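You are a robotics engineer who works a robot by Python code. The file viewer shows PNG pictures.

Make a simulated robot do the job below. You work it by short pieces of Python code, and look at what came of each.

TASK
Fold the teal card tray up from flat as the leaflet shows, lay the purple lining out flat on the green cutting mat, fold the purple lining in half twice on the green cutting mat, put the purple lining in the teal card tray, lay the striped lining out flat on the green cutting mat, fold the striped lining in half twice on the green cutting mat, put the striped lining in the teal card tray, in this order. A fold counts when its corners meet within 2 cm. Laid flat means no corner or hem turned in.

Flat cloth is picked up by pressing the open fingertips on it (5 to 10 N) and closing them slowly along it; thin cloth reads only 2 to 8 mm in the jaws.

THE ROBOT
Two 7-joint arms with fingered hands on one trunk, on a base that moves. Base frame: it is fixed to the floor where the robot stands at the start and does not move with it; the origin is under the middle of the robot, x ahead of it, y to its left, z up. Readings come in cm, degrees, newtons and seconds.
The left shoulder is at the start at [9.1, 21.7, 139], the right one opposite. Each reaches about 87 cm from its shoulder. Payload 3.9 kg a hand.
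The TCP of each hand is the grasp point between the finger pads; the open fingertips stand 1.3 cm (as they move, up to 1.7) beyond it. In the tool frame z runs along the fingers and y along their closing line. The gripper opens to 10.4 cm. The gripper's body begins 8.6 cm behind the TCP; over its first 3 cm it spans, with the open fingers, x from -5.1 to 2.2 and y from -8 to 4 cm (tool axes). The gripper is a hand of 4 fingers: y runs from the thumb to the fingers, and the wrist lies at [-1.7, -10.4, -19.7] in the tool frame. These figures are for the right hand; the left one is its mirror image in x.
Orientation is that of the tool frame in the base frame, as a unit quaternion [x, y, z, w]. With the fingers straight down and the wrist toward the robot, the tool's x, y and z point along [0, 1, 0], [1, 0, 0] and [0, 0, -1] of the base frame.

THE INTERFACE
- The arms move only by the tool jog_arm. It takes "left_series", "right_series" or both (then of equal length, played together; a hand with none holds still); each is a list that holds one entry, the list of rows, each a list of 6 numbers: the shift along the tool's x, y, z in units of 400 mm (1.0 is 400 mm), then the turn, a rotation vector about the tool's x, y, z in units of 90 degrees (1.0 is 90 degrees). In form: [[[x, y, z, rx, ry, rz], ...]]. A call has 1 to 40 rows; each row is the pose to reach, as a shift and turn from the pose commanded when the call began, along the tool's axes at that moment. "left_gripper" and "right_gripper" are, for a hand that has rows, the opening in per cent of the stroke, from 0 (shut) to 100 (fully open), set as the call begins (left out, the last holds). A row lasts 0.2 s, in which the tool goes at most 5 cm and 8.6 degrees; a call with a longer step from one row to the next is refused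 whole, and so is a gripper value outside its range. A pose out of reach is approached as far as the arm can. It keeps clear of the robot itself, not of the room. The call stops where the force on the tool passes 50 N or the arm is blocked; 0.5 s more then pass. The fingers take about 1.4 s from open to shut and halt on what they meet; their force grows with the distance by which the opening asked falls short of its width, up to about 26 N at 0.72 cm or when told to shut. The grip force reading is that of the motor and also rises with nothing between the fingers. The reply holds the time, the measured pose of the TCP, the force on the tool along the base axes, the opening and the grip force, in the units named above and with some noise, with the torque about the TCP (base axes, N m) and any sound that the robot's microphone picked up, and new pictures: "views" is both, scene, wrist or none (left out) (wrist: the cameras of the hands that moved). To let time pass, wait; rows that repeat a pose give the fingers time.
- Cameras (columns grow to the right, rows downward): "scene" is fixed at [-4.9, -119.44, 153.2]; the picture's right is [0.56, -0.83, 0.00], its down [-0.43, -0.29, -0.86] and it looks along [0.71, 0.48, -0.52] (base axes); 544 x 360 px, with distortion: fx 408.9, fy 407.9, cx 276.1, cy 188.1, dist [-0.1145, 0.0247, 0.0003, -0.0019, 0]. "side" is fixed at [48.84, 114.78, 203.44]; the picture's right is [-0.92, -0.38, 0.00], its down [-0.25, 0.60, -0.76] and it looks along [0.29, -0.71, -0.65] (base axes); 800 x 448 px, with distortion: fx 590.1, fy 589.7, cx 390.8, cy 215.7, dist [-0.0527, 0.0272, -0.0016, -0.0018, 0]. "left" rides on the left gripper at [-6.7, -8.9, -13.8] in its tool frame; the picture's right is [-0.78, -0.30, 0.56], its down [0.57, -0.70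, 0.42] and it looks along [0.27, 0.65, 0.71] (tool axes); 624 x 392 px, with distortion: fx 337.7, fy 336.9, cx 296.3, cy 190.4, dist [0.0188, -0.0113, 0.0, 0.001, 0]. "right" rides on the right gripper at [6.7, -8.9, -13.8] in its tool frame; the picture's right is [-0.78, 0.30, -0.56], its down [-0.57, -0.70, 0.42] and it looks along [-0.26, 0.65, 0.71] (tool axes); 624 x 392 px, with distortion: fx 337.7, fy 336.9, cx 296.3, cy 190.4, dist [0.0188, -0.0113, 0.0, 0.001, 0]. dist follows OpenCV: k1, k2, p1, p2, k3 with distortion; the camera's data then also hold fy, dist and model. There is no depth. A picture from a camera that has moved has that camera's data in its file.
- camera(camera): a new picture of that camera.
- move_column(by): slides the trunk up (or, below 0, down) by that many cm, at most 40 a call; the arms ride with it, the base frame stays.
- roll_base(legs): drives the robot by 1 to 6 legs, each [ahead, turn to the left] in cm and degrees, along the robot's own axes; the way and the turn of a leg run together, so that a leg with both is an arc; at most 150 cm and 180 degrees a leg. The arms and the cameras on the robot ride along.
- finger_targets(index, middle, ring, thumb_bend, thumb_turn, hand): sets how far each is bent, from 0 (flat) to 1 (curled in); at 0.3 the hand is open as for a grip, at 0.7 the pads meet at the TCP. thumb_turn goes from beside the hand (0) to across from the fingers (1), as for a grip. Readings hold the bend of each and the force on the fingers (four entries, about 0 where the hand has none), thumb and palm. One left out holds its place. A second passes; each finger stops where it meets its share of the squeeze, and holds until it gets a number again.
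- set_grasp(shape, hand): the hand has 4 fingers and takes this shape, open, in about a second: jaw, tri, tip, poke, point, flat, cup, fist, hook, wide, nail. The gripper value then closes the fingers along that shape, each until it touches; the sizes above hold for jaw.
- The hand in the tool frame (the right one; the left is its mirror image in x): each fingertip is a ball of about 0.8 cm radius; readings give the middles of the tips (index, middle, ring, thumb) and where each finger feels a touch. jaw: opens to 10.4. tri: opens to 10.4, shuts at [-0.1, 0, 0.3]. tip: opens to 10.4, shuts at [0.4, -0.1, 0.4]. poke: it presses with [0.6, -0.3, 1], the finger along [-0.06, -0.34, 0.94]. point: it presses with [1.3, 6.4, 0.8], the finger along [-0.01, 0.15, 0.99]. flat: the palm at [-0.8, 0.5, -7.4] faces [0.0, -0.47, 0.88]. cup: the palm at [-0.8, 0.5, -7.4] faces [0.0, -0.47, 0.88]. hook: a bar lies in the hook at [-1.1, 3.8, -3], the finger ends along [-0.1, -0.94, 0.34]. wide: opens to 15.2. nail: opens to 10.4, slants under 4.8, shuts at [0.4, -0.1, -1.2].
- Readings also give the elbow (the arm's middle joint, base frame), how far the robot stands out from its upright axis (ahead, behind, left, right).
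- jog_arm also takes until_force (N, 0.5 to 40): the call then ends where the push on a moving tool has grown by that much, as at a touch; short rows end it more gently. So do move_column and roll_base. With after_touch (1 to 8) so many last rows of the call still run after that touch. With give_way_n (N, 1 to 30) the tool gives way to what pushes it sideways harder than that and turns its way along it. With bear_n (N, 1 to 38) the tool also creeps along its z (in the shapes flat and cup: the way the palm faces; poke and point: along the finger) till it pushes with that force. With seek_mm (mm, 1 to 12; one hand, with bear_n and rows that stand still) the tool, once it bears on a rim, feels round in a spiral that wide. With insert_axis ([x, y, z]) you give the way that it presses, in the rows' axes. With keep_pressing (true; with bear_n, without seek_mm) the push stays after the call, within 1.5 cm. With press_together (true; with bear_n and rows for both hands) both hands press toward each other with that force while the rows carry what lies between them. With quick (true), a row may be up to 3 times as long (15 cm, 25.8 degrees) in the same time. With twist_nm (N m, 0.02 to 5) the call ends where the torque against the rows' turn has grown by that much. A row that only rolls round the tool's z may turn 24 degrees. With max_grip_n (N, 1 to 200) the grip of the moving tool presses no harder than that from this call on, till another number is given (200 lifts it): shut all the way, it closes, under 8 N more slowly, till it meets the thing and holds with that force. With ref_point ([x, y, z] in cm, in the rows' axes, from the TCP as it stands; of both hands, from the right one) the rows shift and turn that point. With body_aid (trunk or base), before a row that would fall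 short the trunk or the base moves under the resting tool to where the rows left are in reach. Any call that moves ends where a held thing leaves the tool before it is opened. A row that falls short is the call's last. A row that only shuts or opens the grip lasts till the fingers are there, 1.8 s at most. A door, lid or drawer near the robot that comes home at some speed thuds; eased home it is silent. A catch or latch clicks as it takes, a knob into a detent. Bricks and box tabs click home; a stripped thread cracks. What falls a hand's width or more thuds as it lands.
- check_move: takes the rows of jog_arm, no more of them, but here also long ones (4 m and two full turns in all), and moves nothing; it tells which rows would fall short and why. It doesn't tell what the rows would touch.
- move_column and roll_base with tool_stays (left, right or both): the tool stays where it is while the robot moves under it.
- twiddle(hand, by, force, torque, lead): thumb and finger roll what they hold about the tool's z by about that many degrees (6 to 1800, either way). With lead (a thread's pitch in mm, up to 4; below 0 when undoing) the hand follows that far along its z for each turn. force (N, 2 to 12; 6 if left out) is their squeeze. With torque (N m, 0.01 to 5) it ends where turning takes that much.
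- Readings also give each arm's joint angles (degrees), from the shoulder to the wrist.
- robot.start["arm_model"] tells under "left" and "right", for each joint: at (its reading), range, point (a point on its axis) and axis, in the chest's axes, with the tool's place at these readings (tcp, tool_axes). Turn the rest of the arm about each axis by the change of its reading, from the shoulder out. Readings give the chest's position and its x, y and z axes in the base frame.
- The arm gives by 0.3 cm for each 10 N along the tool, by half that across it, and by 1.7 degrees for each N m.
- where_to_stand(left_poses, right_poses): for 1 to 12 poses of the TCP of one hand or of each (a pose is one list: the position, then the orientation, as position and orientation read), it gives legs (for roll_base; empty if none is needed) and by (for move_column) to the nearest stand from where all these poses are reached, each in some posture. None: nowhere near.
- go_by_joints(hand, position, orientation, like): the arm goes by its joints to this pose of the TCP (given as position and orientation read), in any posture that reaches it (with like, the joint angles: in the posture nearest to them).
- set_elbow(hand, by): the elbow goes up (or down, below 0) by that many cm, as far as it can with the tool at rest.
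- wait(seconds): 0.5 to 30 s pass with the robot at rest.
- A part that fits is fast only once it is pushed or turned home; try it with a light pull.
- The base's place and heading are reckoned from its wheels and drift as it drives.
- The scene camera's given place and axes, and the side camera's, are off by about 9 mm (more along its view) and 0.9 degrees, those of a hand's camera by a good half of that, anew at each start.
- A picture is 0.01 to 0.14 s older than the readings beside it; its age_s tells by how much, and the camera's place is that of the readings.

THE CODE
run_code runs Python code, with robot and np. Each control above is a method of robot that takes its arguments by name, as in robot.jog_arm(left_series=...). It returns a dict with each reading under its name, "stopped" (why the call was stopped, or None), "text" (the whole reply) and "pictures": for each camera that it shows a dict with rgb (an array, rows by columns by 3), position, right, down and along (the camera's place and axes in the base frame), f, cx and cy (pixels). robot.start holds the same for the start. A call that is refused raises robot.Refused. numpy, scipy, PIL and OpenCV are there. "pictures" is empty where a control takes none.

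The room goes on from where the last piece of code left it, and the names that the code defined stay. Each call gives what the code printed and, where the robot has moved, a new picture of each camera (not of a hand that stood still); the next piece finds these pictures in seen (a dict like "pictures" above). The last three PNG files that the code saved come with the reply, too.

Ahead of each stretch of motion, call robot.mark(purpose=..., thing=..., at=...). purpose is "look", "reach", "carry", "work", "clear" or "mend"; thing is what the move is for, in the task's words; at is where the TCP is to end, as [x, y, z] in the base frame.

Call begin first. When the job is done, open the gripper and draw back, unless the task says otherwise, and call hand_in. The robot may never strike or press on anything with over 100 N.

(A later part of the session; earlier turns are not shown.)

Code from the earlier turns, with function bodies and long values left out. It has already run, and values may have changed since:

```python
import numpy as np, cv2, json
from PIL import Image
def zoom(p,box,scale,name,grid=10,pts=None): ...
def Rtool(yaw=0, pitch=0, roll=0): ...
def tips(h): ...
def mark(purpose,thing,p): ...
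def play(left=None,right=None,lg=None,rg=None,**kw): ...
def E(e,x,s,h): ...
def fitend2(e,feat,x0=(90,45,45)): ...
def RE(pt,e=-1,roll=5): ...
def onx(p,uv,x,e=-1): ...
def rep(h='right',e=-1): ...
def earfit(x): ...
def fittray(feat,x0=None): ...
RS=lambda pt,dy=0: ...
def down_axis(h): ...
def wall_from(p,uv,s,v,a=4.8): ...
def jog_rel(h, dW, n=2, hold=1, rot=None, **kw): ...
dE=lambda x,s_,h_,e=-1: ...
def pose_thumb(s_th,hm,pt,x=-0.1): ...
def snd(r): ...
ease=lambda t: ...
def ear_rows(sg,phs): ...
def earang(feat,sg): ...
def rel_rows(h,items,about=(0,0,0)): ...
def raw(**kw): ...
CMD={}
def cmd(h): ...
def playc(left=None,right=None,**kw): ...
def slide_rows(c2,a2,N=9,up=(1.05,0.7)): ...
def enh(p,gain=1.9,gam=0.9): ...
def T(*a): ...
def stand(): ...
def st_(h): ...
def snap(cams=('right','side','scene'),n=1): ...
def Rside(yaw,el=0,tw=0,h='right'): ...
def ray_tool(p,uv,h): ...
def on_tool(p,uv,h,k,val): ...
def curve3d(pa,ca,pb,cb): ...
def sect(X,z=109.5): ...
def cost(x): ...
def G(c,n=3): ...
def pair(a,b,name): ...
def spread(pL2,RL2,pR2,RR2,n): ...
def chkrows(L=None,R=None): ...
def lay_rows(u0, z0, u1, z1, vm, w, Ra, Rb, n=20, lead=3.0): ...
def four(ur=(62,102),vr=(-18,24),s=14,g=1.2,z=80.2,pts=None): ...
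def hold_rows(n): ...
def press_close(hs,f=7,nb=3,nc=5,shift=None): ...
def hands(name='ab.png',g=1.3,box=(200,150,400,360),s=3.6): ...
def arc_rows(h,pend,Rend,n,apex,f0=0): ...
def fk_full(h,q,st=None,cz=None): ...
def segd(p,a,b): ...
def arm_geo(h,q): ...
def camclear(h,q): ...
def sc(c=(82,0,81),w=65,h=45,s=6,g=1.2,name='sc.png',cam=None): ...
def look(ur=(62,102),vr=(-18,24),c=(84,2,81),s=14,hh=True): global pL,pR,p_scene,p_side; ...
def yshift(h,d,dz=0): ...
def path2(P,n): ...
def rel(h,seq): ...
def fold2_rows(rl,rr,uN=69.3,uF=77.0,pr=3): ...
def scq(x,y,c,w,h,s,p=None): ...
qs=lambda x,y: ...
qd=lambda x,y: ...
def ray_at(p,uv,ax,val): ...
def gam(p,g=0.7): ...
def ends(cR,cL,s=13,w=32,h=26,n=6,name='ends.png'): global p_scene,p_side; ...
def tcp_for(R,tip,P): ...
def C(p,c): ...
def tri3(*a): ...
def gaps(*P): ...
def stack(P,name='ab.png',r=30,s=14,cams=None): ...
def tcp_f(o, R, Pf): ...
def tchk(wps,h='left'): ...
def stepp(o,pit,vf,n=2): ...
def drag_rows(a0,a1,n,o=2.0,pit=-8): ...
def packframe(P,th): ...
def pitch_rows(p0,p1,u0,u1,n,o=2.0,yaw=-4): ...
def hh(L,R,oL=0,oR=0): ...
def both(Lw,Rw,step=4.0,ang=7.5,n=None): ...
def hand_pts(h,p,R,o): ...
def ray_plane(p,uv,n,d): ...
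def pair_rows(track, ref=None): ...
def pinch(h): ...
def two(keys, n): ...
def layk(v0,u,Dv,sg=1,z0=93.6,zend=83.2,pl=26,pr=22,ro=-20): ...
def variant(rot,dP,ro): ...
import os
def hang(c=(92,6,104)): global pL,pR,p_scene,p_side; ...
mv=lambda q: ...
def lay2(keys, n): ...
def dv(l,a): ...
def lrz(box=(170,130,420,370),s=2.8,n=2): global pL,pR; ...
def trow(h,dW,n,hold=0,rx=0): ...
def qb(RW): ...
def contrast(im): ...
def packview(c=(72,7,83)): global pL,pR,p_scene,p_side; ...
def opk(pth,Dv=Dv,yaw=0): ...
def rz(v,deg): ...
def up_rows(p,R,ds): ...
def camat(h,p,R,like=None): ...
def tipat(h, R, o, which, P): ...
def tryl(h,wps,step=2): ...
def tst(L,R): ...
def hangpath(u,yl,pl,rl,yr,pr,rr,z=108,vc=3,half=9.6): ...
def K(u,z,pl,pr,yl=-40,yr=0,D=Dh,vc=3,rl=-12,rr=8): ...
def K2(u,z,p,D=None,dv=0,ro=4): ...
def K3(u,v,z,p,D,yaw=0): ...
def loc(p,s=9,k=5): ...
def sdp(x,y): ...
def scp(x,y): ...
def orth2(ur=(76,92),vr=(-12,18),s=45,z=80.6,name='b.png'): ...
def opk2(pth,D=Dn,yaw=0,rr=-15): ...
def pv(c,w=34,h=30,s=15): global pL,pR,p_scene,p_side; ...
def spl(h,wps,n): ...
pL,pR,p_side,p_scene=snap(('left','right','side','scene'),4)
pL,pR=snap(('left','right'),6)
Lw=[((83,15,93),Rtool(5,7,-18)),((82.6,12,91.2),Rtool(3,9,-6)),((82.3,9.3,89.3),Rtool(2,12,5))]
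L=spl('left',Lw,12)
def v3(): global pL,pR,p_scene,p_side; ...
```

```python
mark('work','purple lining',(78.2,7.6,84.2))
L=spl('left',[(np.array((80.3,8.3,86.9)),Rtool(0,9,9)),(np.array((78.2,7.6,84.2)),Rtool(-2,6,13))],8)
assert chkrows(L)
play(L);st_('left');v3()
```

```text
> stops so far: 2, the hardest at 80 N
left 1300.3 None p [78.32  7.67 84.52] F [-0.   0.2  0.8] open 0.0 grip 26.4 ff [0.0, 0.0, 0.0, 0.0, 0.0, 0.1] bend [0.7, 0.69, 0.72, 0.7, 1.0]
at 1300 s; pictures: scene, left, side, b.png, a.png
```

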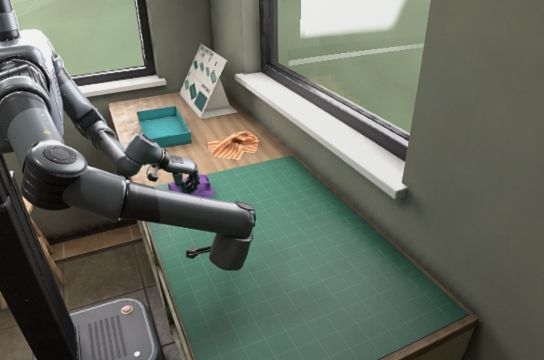

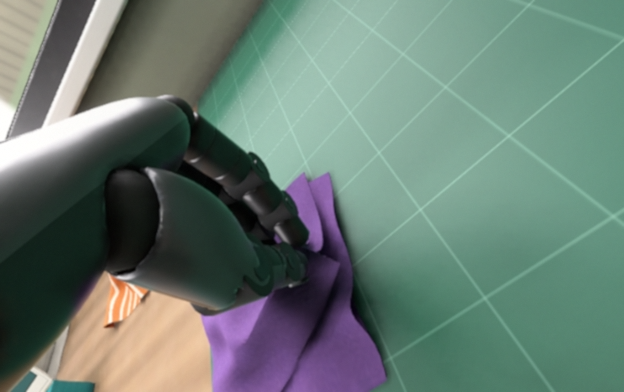

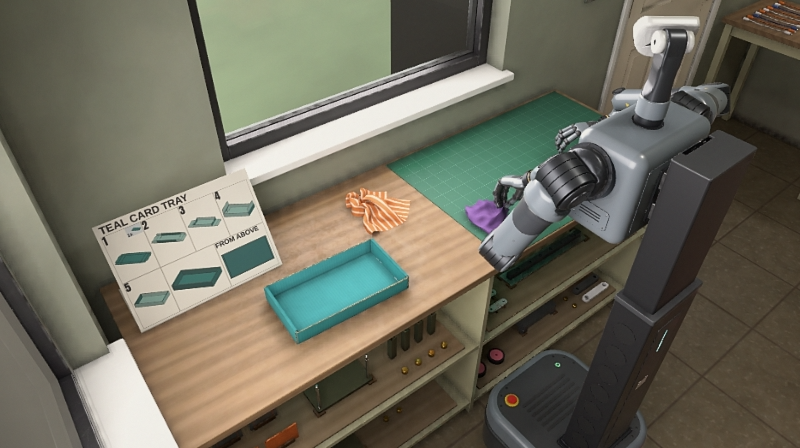

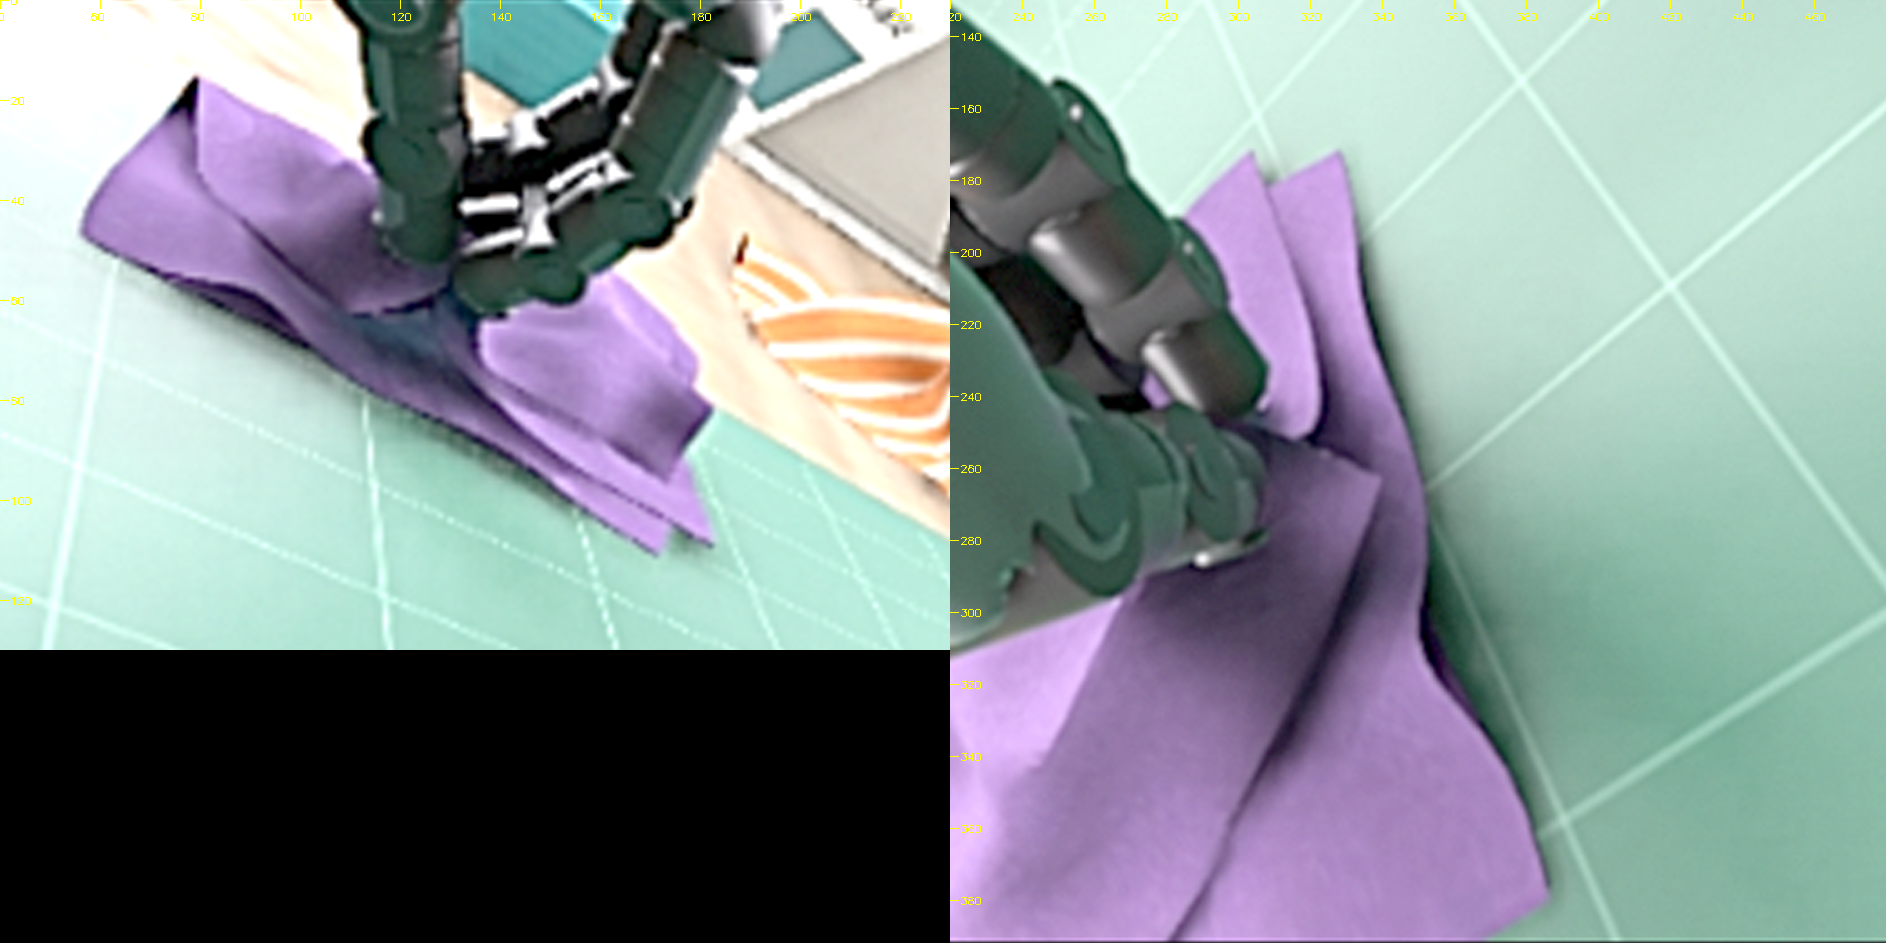

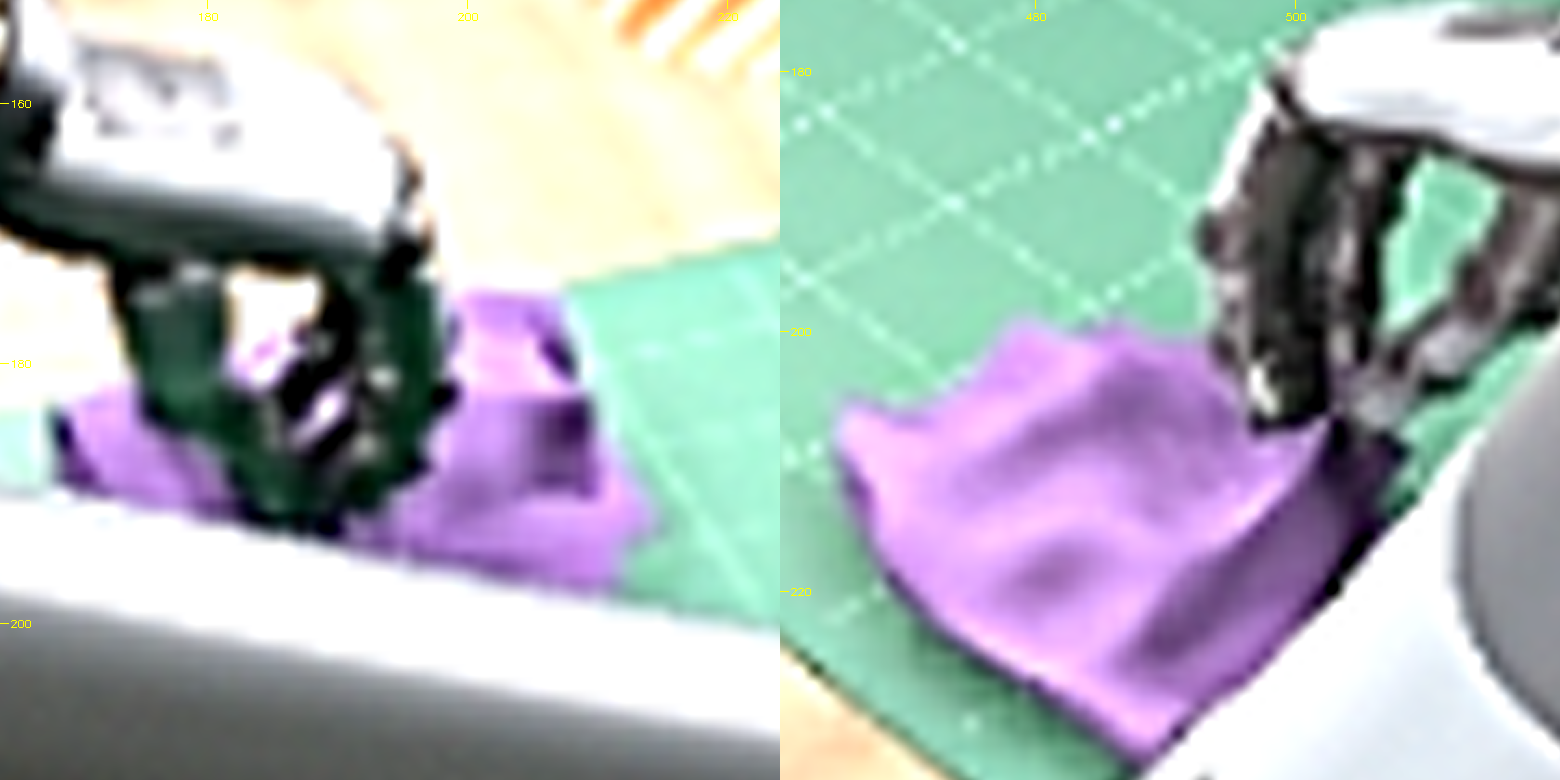

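```python
print('wing',T((pL,(304,172.5)),(pR,(182.5,109))))
print('lower far',T((pL,(328,172.5)),(pR,(172,110.5))))
print('near top',T((pL,(339.5,262.5)),(pR,(109,62.5))))
print('near low',T((pL,(386,378)),(pR,(56.5,46))))
print(tips('left'))
```

```text
wing (array([87.3,  7.4, 80.3]), array([[-0.6, -0.5],
       [-0.4,  0.2]]))
lower far (array([85.5,  5.7, 80.1]), array([[-0.8, -0.7],
       [-0.6,  0.2]]))
near top (array([77.4,  6.6, 81.7]), array([[ 2.7,  2.8],
       [ 2. , -0.2]]))
near low (array([72.5,  7.9, 80.1]), array([[-1.8, -2.9],
       [-1.5, -0.3]]))
[[79.37347681  6.88143916 84.14541221]
 [79.06832461  8.80595512 84.2638202 ]
 [78.49659355 10.61142862 85.26436458]
 [77.76791782  7.8156087  84.19132093]]
at 1300 s; pictures: none, as the robot has not moved
```

```python
mark('work','purple lining',(75.8,7.7,83.7))
L=spl('left',[(np.array((75.8,7.7,83.7)),Rtool(-6,3,13))],5)
assert chkrows(L)
play(L);st_('left');v3()
```

```text
> stops so far: 2, the hardest at 80 N
left 1301.8 None p [75.82  7.69 83.67] F [-0.4  0.6  0.9] open 0.0 grip 25.8 ff [0.0, 0.0, 0.0, 0.0, 0.0, 0.0] bend [0.7, 0.69, 0.72, 0.7, 1.0]
at 1302 s; pictures: scene, left, side, b.png, a.png
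```

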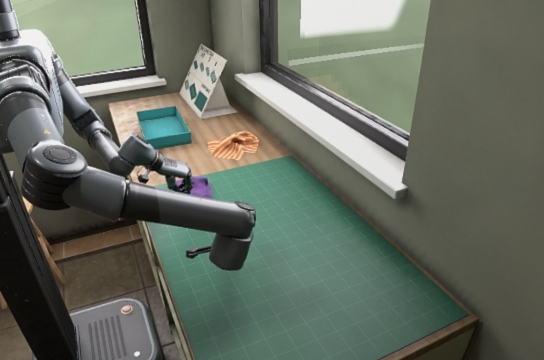

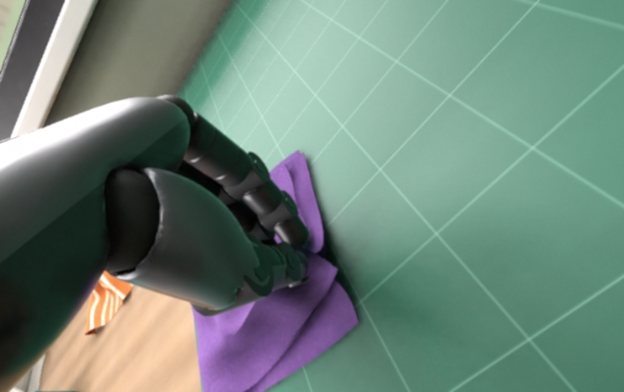

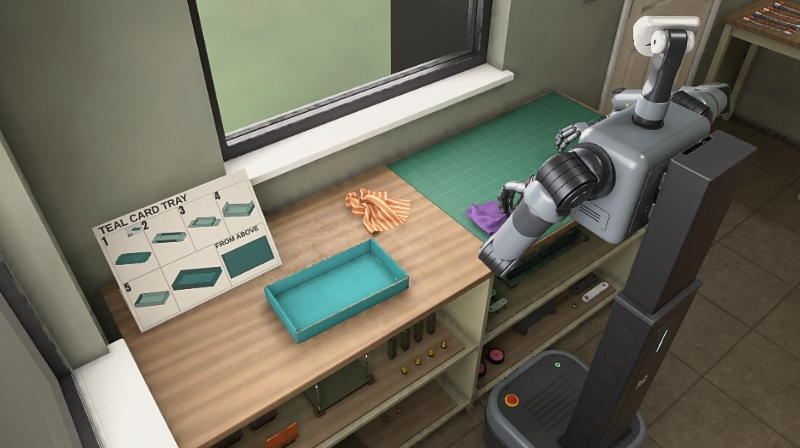

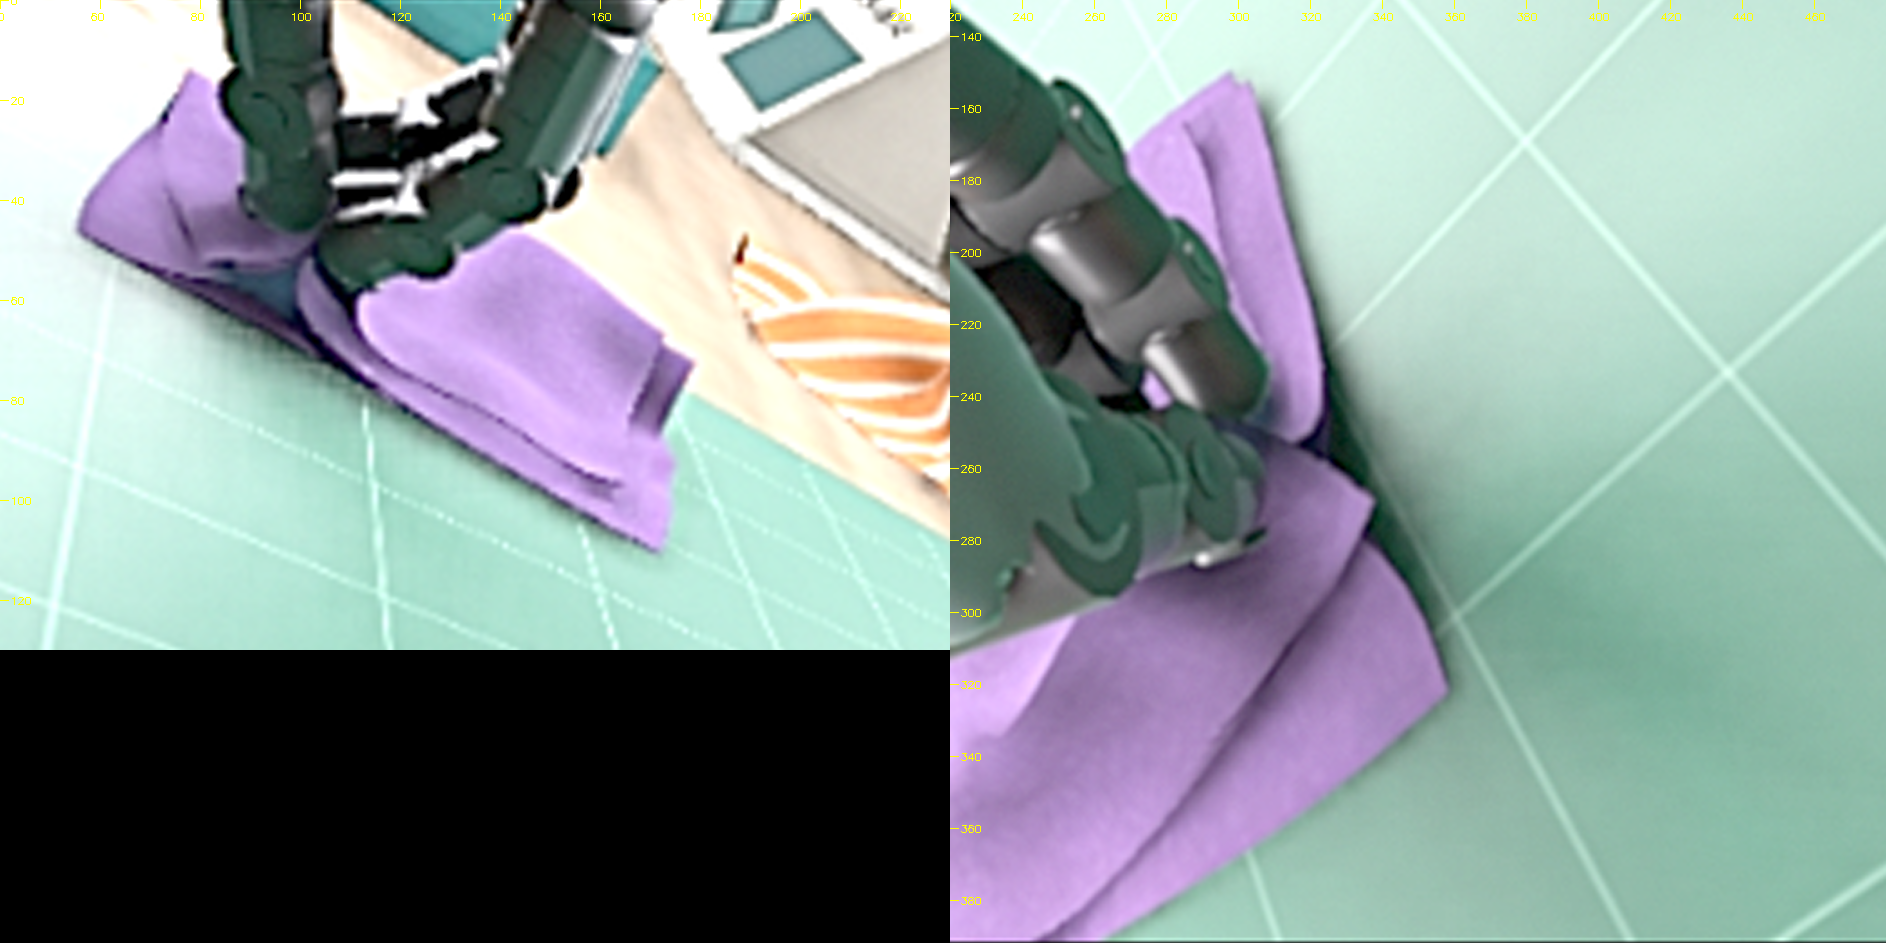

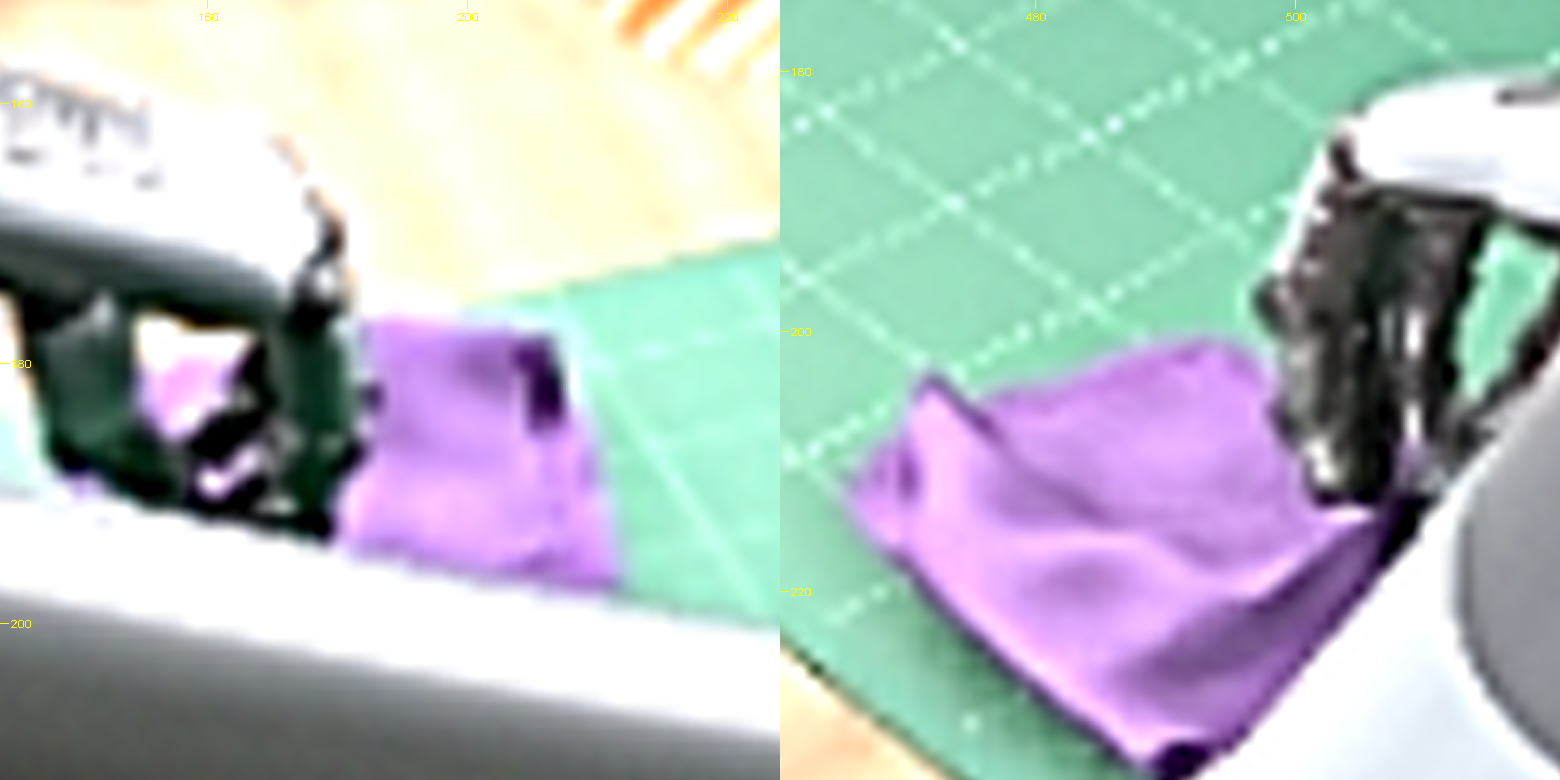

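```python
print('wing',T((pL,(285,163)),(pR,(164,97))))
print('lower far',T((pL,(303,153)),(pR,(172,110.5))), ray_at(pL,(298,150),2,80.3),ray_at(pL,(303.5,153),2,80.3))
print('near top',T((pL,(337,267)),(pR,(81,52.5))))
print('near low',T((pL,(358,320)),(pR,(56,46))))
zoom(loc(pR,6,2.0),(130,50,200,125),11,'a_.png',10);zoom(loc(pL,8,2.0),(255,135,330,210),11,'b_.png',10);pair('a_.png','b_.png','b.png');os.remove('a_.png');os.remove('b_.png')
```

```text
wing (array([84.2,  6.6, 81. ]), array([[ 1.1,  0.7],
       [ 0.7, -0.3]]))
lower far (array([85.4,  5.6, 79.9]), array([[-3. , -2.1],
       [-2. ,  0.9]])) [85.1  5.5 80.3] [84.4  5.3 80.3]
near top (array([74.7,  6.8, 81.1]), array([[ 1.3,  1.1],
       [ 0.9, -0.1]]))
near low (array([72.5,  7.9, 80. ]), array([[-1.2, -1.2],
       [-0.9, -0. ]]))
at 1302 s; pictures: b.png
```

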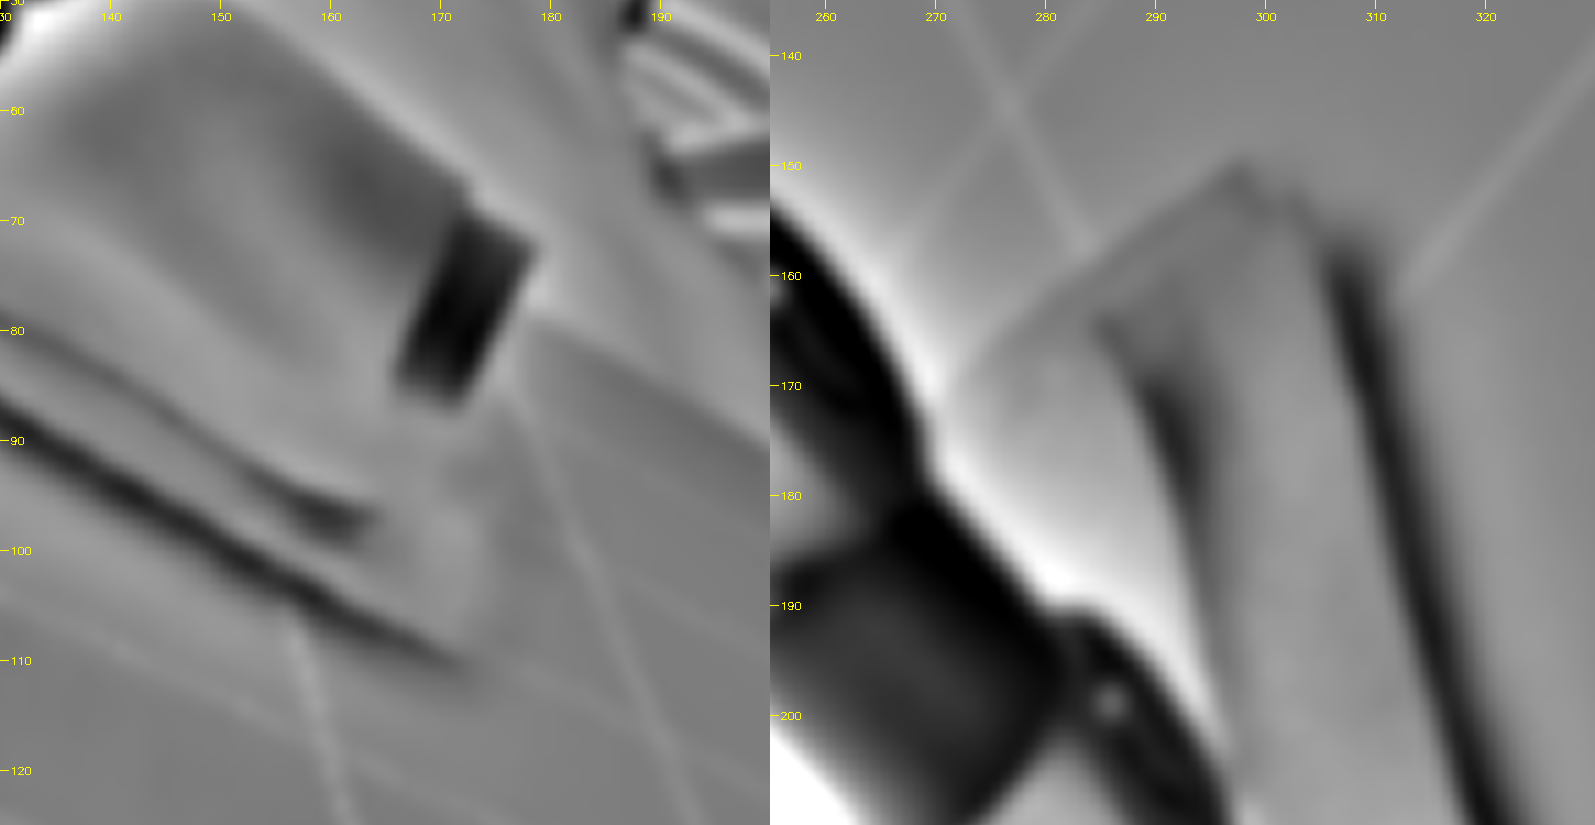

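```python
mark('work','purple lining',(76.4,8.0,81.9))
L=spl('left',[(np.array((76.2,8.0,82.1)),Rtool(-3,4.5,15))],4)
assert chkrows(L)
play(L);st_('left')
r=raw(left_series=hold_rows(2),bear_n=3);st_('left')
r=raw(left_series=trow('left',(0.3,0,0),3,2),left_gripper=38.,bear_n=3);CMD['left']=None;st_('left');v3();print(tips('left'))
```

```text
> stops so far: 2, the hardest at 80 N
left 1302.9 None p [76.32  7.89 82.16] F [ 0.4 -0.1  4.1] open 0.0 grip 26.0 ff [0.0, 0.1, 0.0, 0.0, 0.0, 0.0] bend [0.7, 0.69, 0.72, 0.7, 1.0]
  > stops so far: 2, the hardest at 80 N
left 1303.5 None p [76.33  7.86 82.18] F [-1.5  0.3  2.6] open 0.0 grip 26.3 ff [0.1, 0.0, 0.0, 0.1, 0.0, 0.1] bend [0.7, 0.69, 0.72, 0.7, 1.0]
  > stops so far: 2, the hardest at 80 N
left 1304.6 None p [76.49  7.98 82.09] F [-0.3  0.3 -1.3] open 3.86 grip 0.0 ff [0.0, 0.0, 0.0, 0.0, 0.1, 0.1] bend [0.54, 0.55, 0.55, 0.56, 1.0]
[[79.30344695  7.09693127 81.65025702]
 [79.21436144  8.8963201  82.21120586]
 [79.38634088 10.87313946 83.15577365]
 [73.64989673  8.19926928 81.60999655]]
at 1305 s; pictures: scene, left, side, b.png, a.png
```

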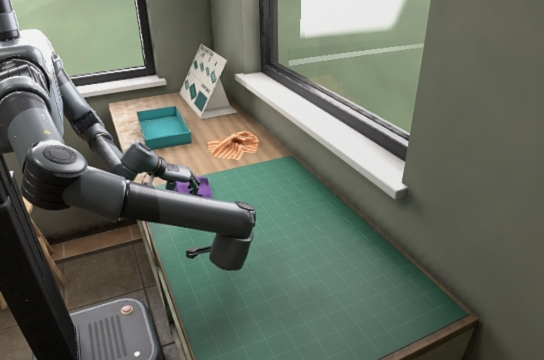

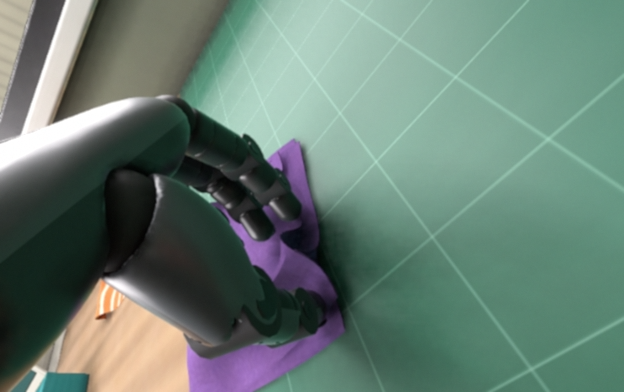

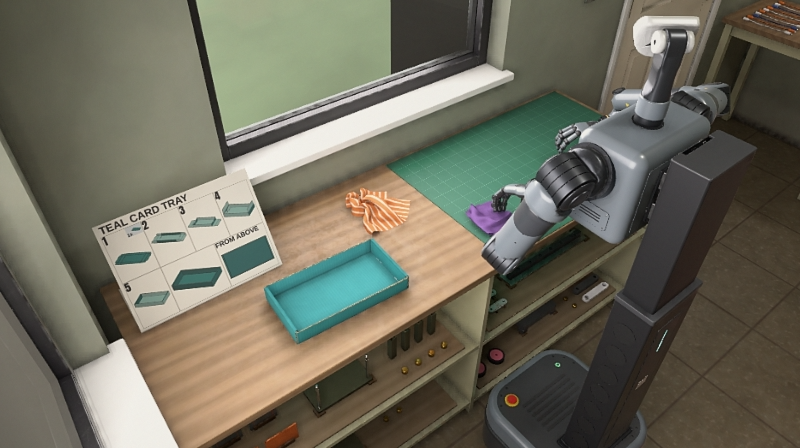

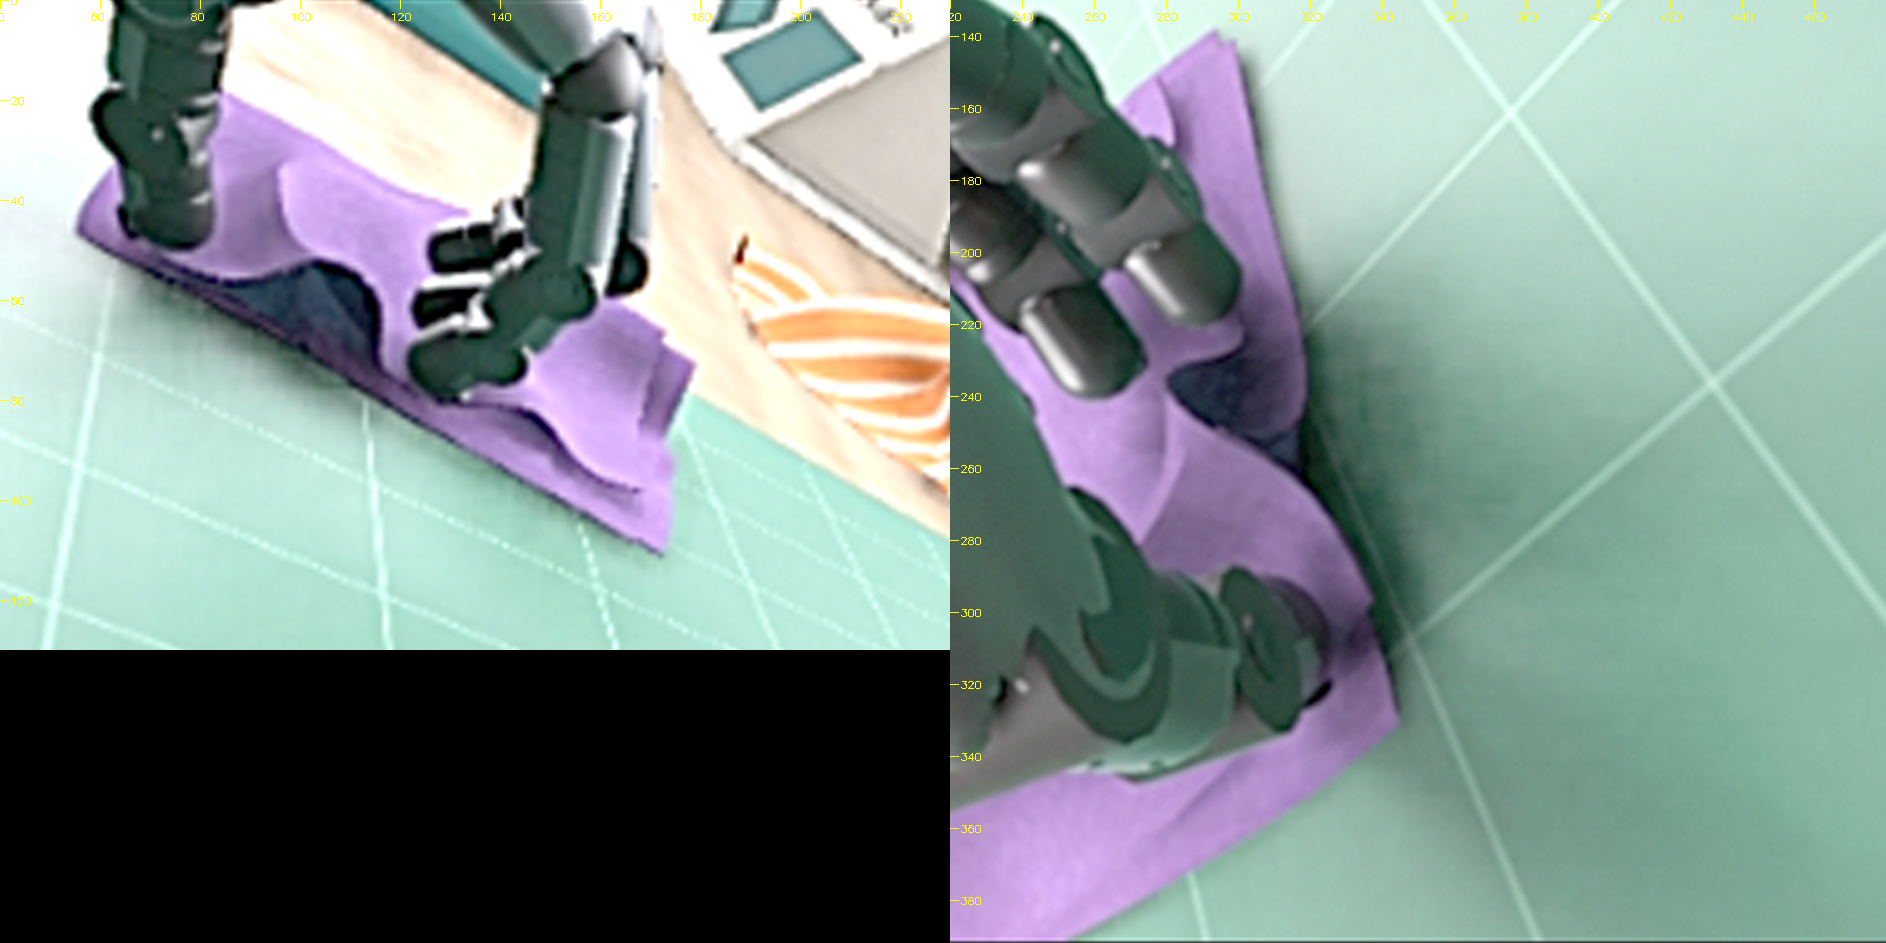

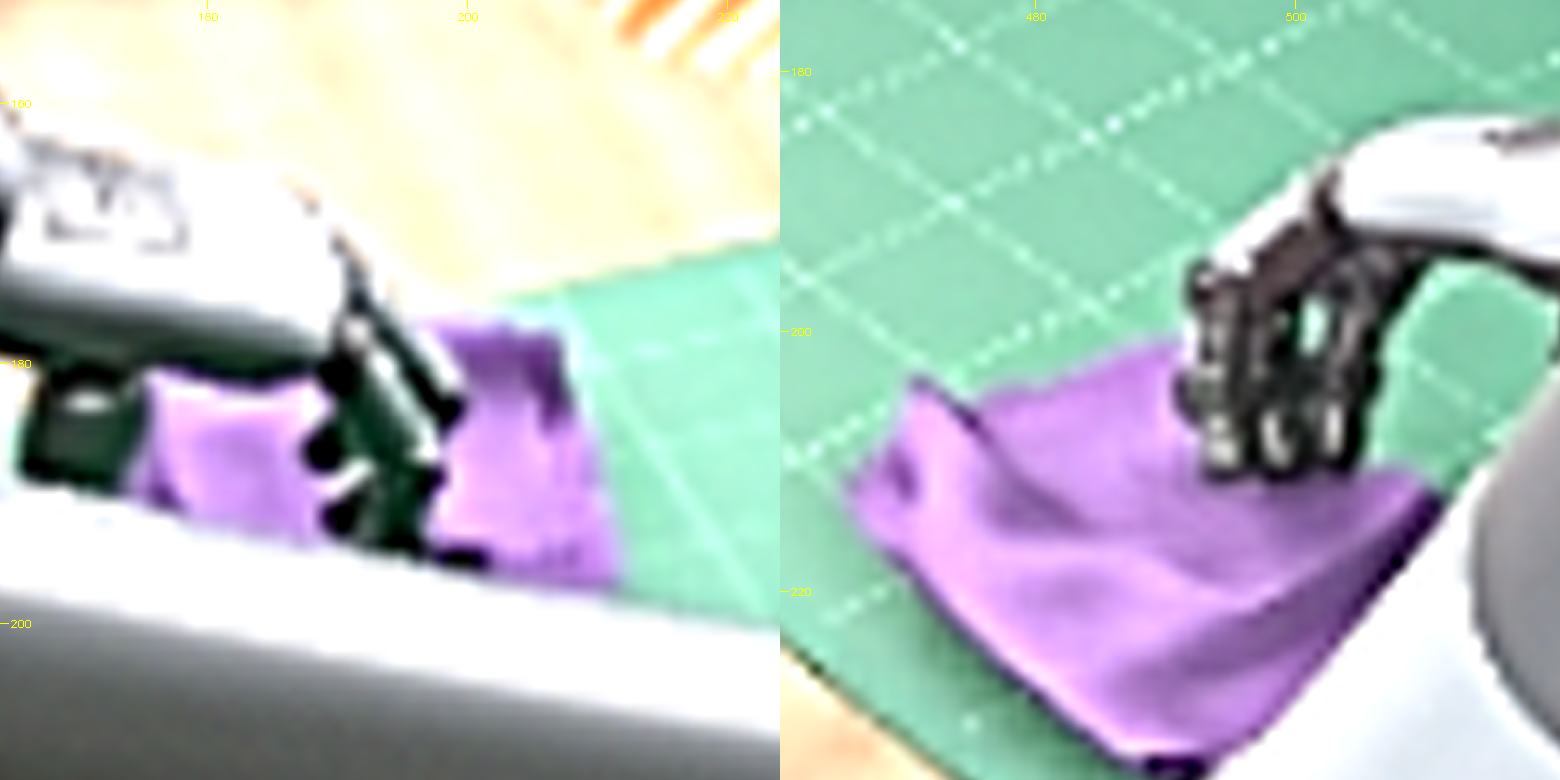

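```python
print('near top',ray_at(pL,(337,297),2,80.7),'near low',ray_at(pL,(344,330),2,80.3),'wing',T((pL,(277,151)),(pR,(168,97.5))))
mark('work','purple lining',(76.6,8.0,81.8))
r=raw(left_series=hold_rows(3),bear_n=3.5);st_('left')
r=raw(left_series=hold_rows(4),left_gripper=58.,bear_n=3.5);CMD['left']=None;st_('left');v3();print(tips('left'))
```

```text
near top [73.5  7.1 80.7] near low [72.3  7.7 80.3] wing (array([84.7,  6.6, 81.2]), array([[ 0.5,  0.3],
       [ 0.3, -0.2]]))
  > stops so far: 2, the hardest at 80 N
left 1305.5 None p [76.59  7.95 81.9 ] F [-0.9  0.1  4.8] open 3.89 grip 0.1 ff [0.0, 0.0, 0.0, 0.0, 0.0, 0.0] bend [0.54, 0.55, 0.55, 0.56, 1.0]
  > stops so far: 2, the hardest at 80 N
left 1307.2 None p [76.56  8.13 81.85] F [ 0.  -0.7  2.1] open 3.9 grip 2.8 ff [0.1, 0.1, 0.1, 0.1, 0.0, 0.0] bend [0.58, 0.55, 0.58, 0.56, 1.0]
[[78.96271166  7.19523218 81.5554702 ]
 [79.30284288  9.1412387  82.06318011]
 [78.99368852 11.0626365  82.88825834]
 [74.17423976  8.28439291 81.46131187]]
at 1307 s; pictures: scene, side, b.png, a.png
```

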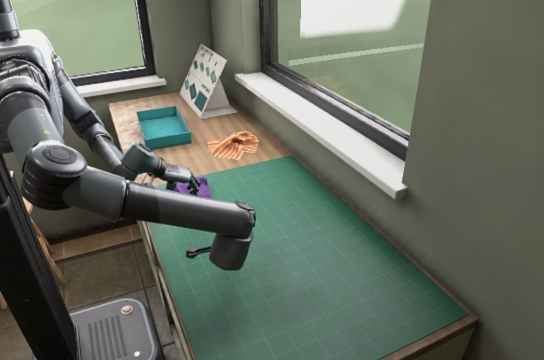

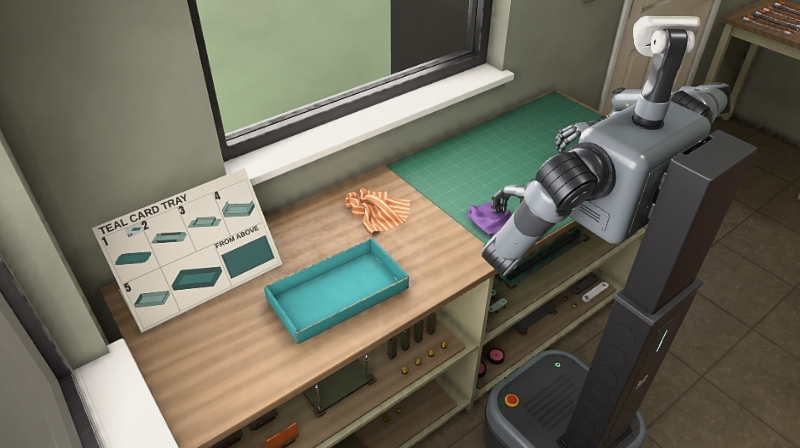

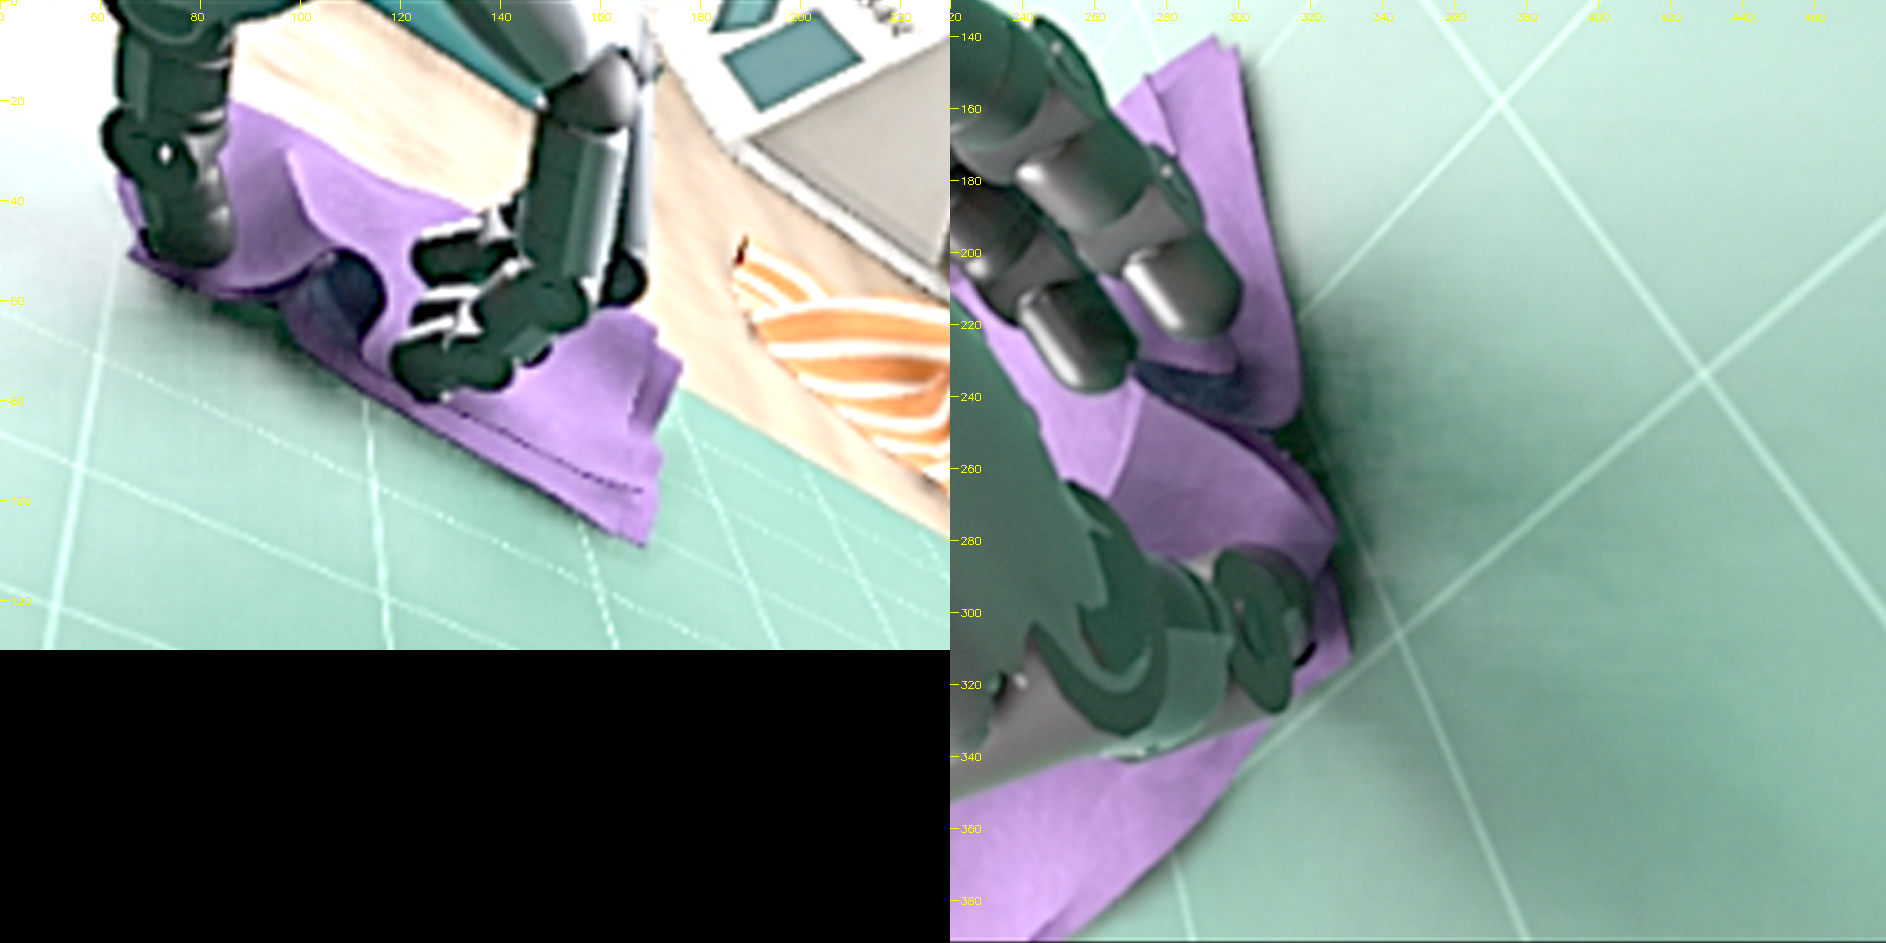

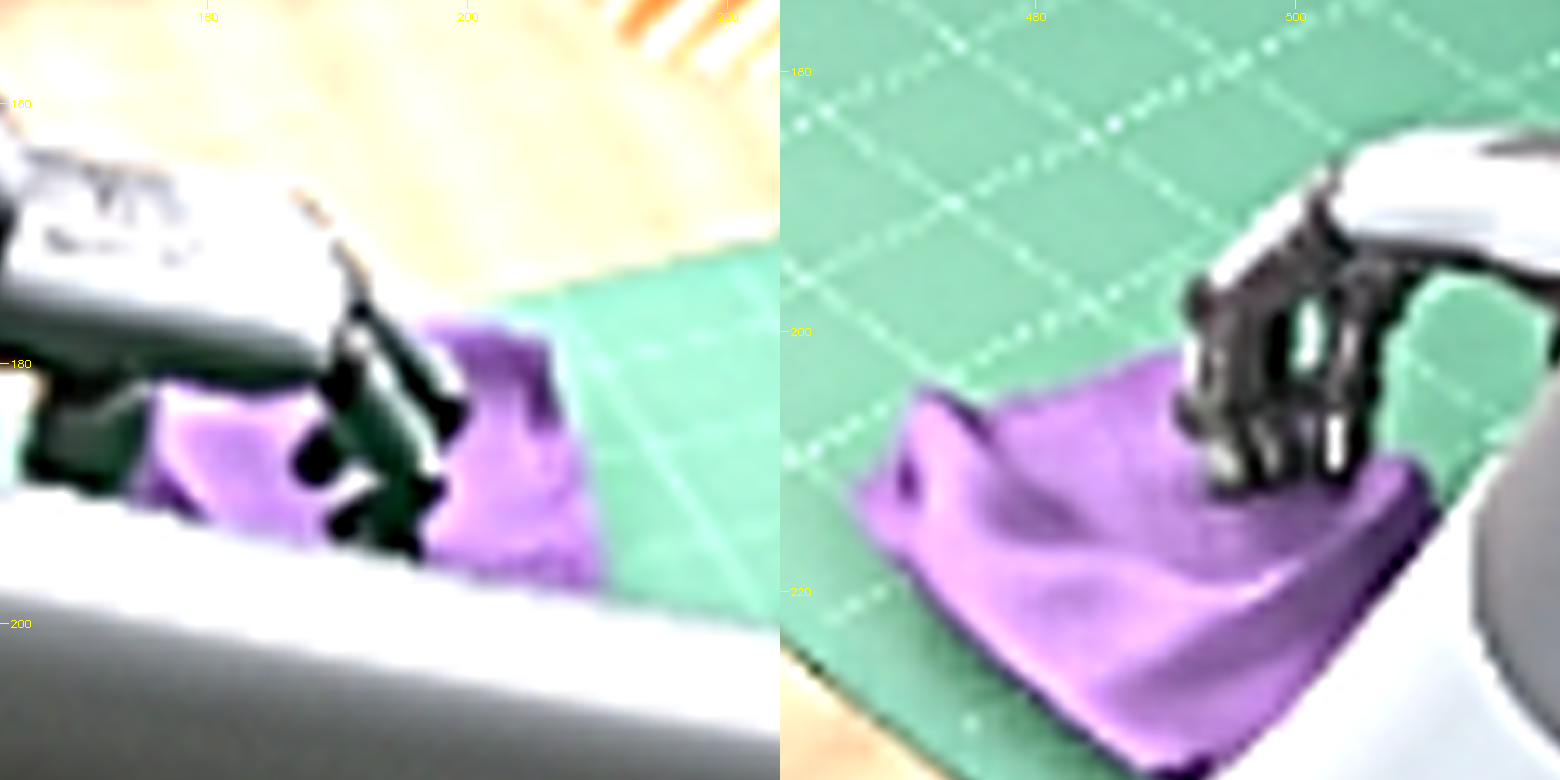

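```python
mark('clear','purple lining',(76.5,8.1,82.3))
r=raw(left_series=trow('left',(0,0,0.3),3,2),left_gripper=58.);CMD['left']=None;st_('left');v3();print(tips('left'))
```

```text
> stops so far: 2, the hardest at 80 N
left 1308.7 None p [76.59  8.06 82.13] F [-0.1  0.4  0.4] open 5.67 grip 0.1 ff [0.1, 0.0, 0.0, 0.0, 0.0, 0.0] bend [0.47, 0.47, 0.47, 0.5, 1.0]
[[80.25794617  7.01476024 81.78414618]
 [80.33380715  8.95714216 82.33423491]
 [80.47180083 11.10020167 83.24552722]
 [72.79181327  8.26875473 81.49301493]]
at 1309 s; pictures: scene, left, side, b.png, a.png
```

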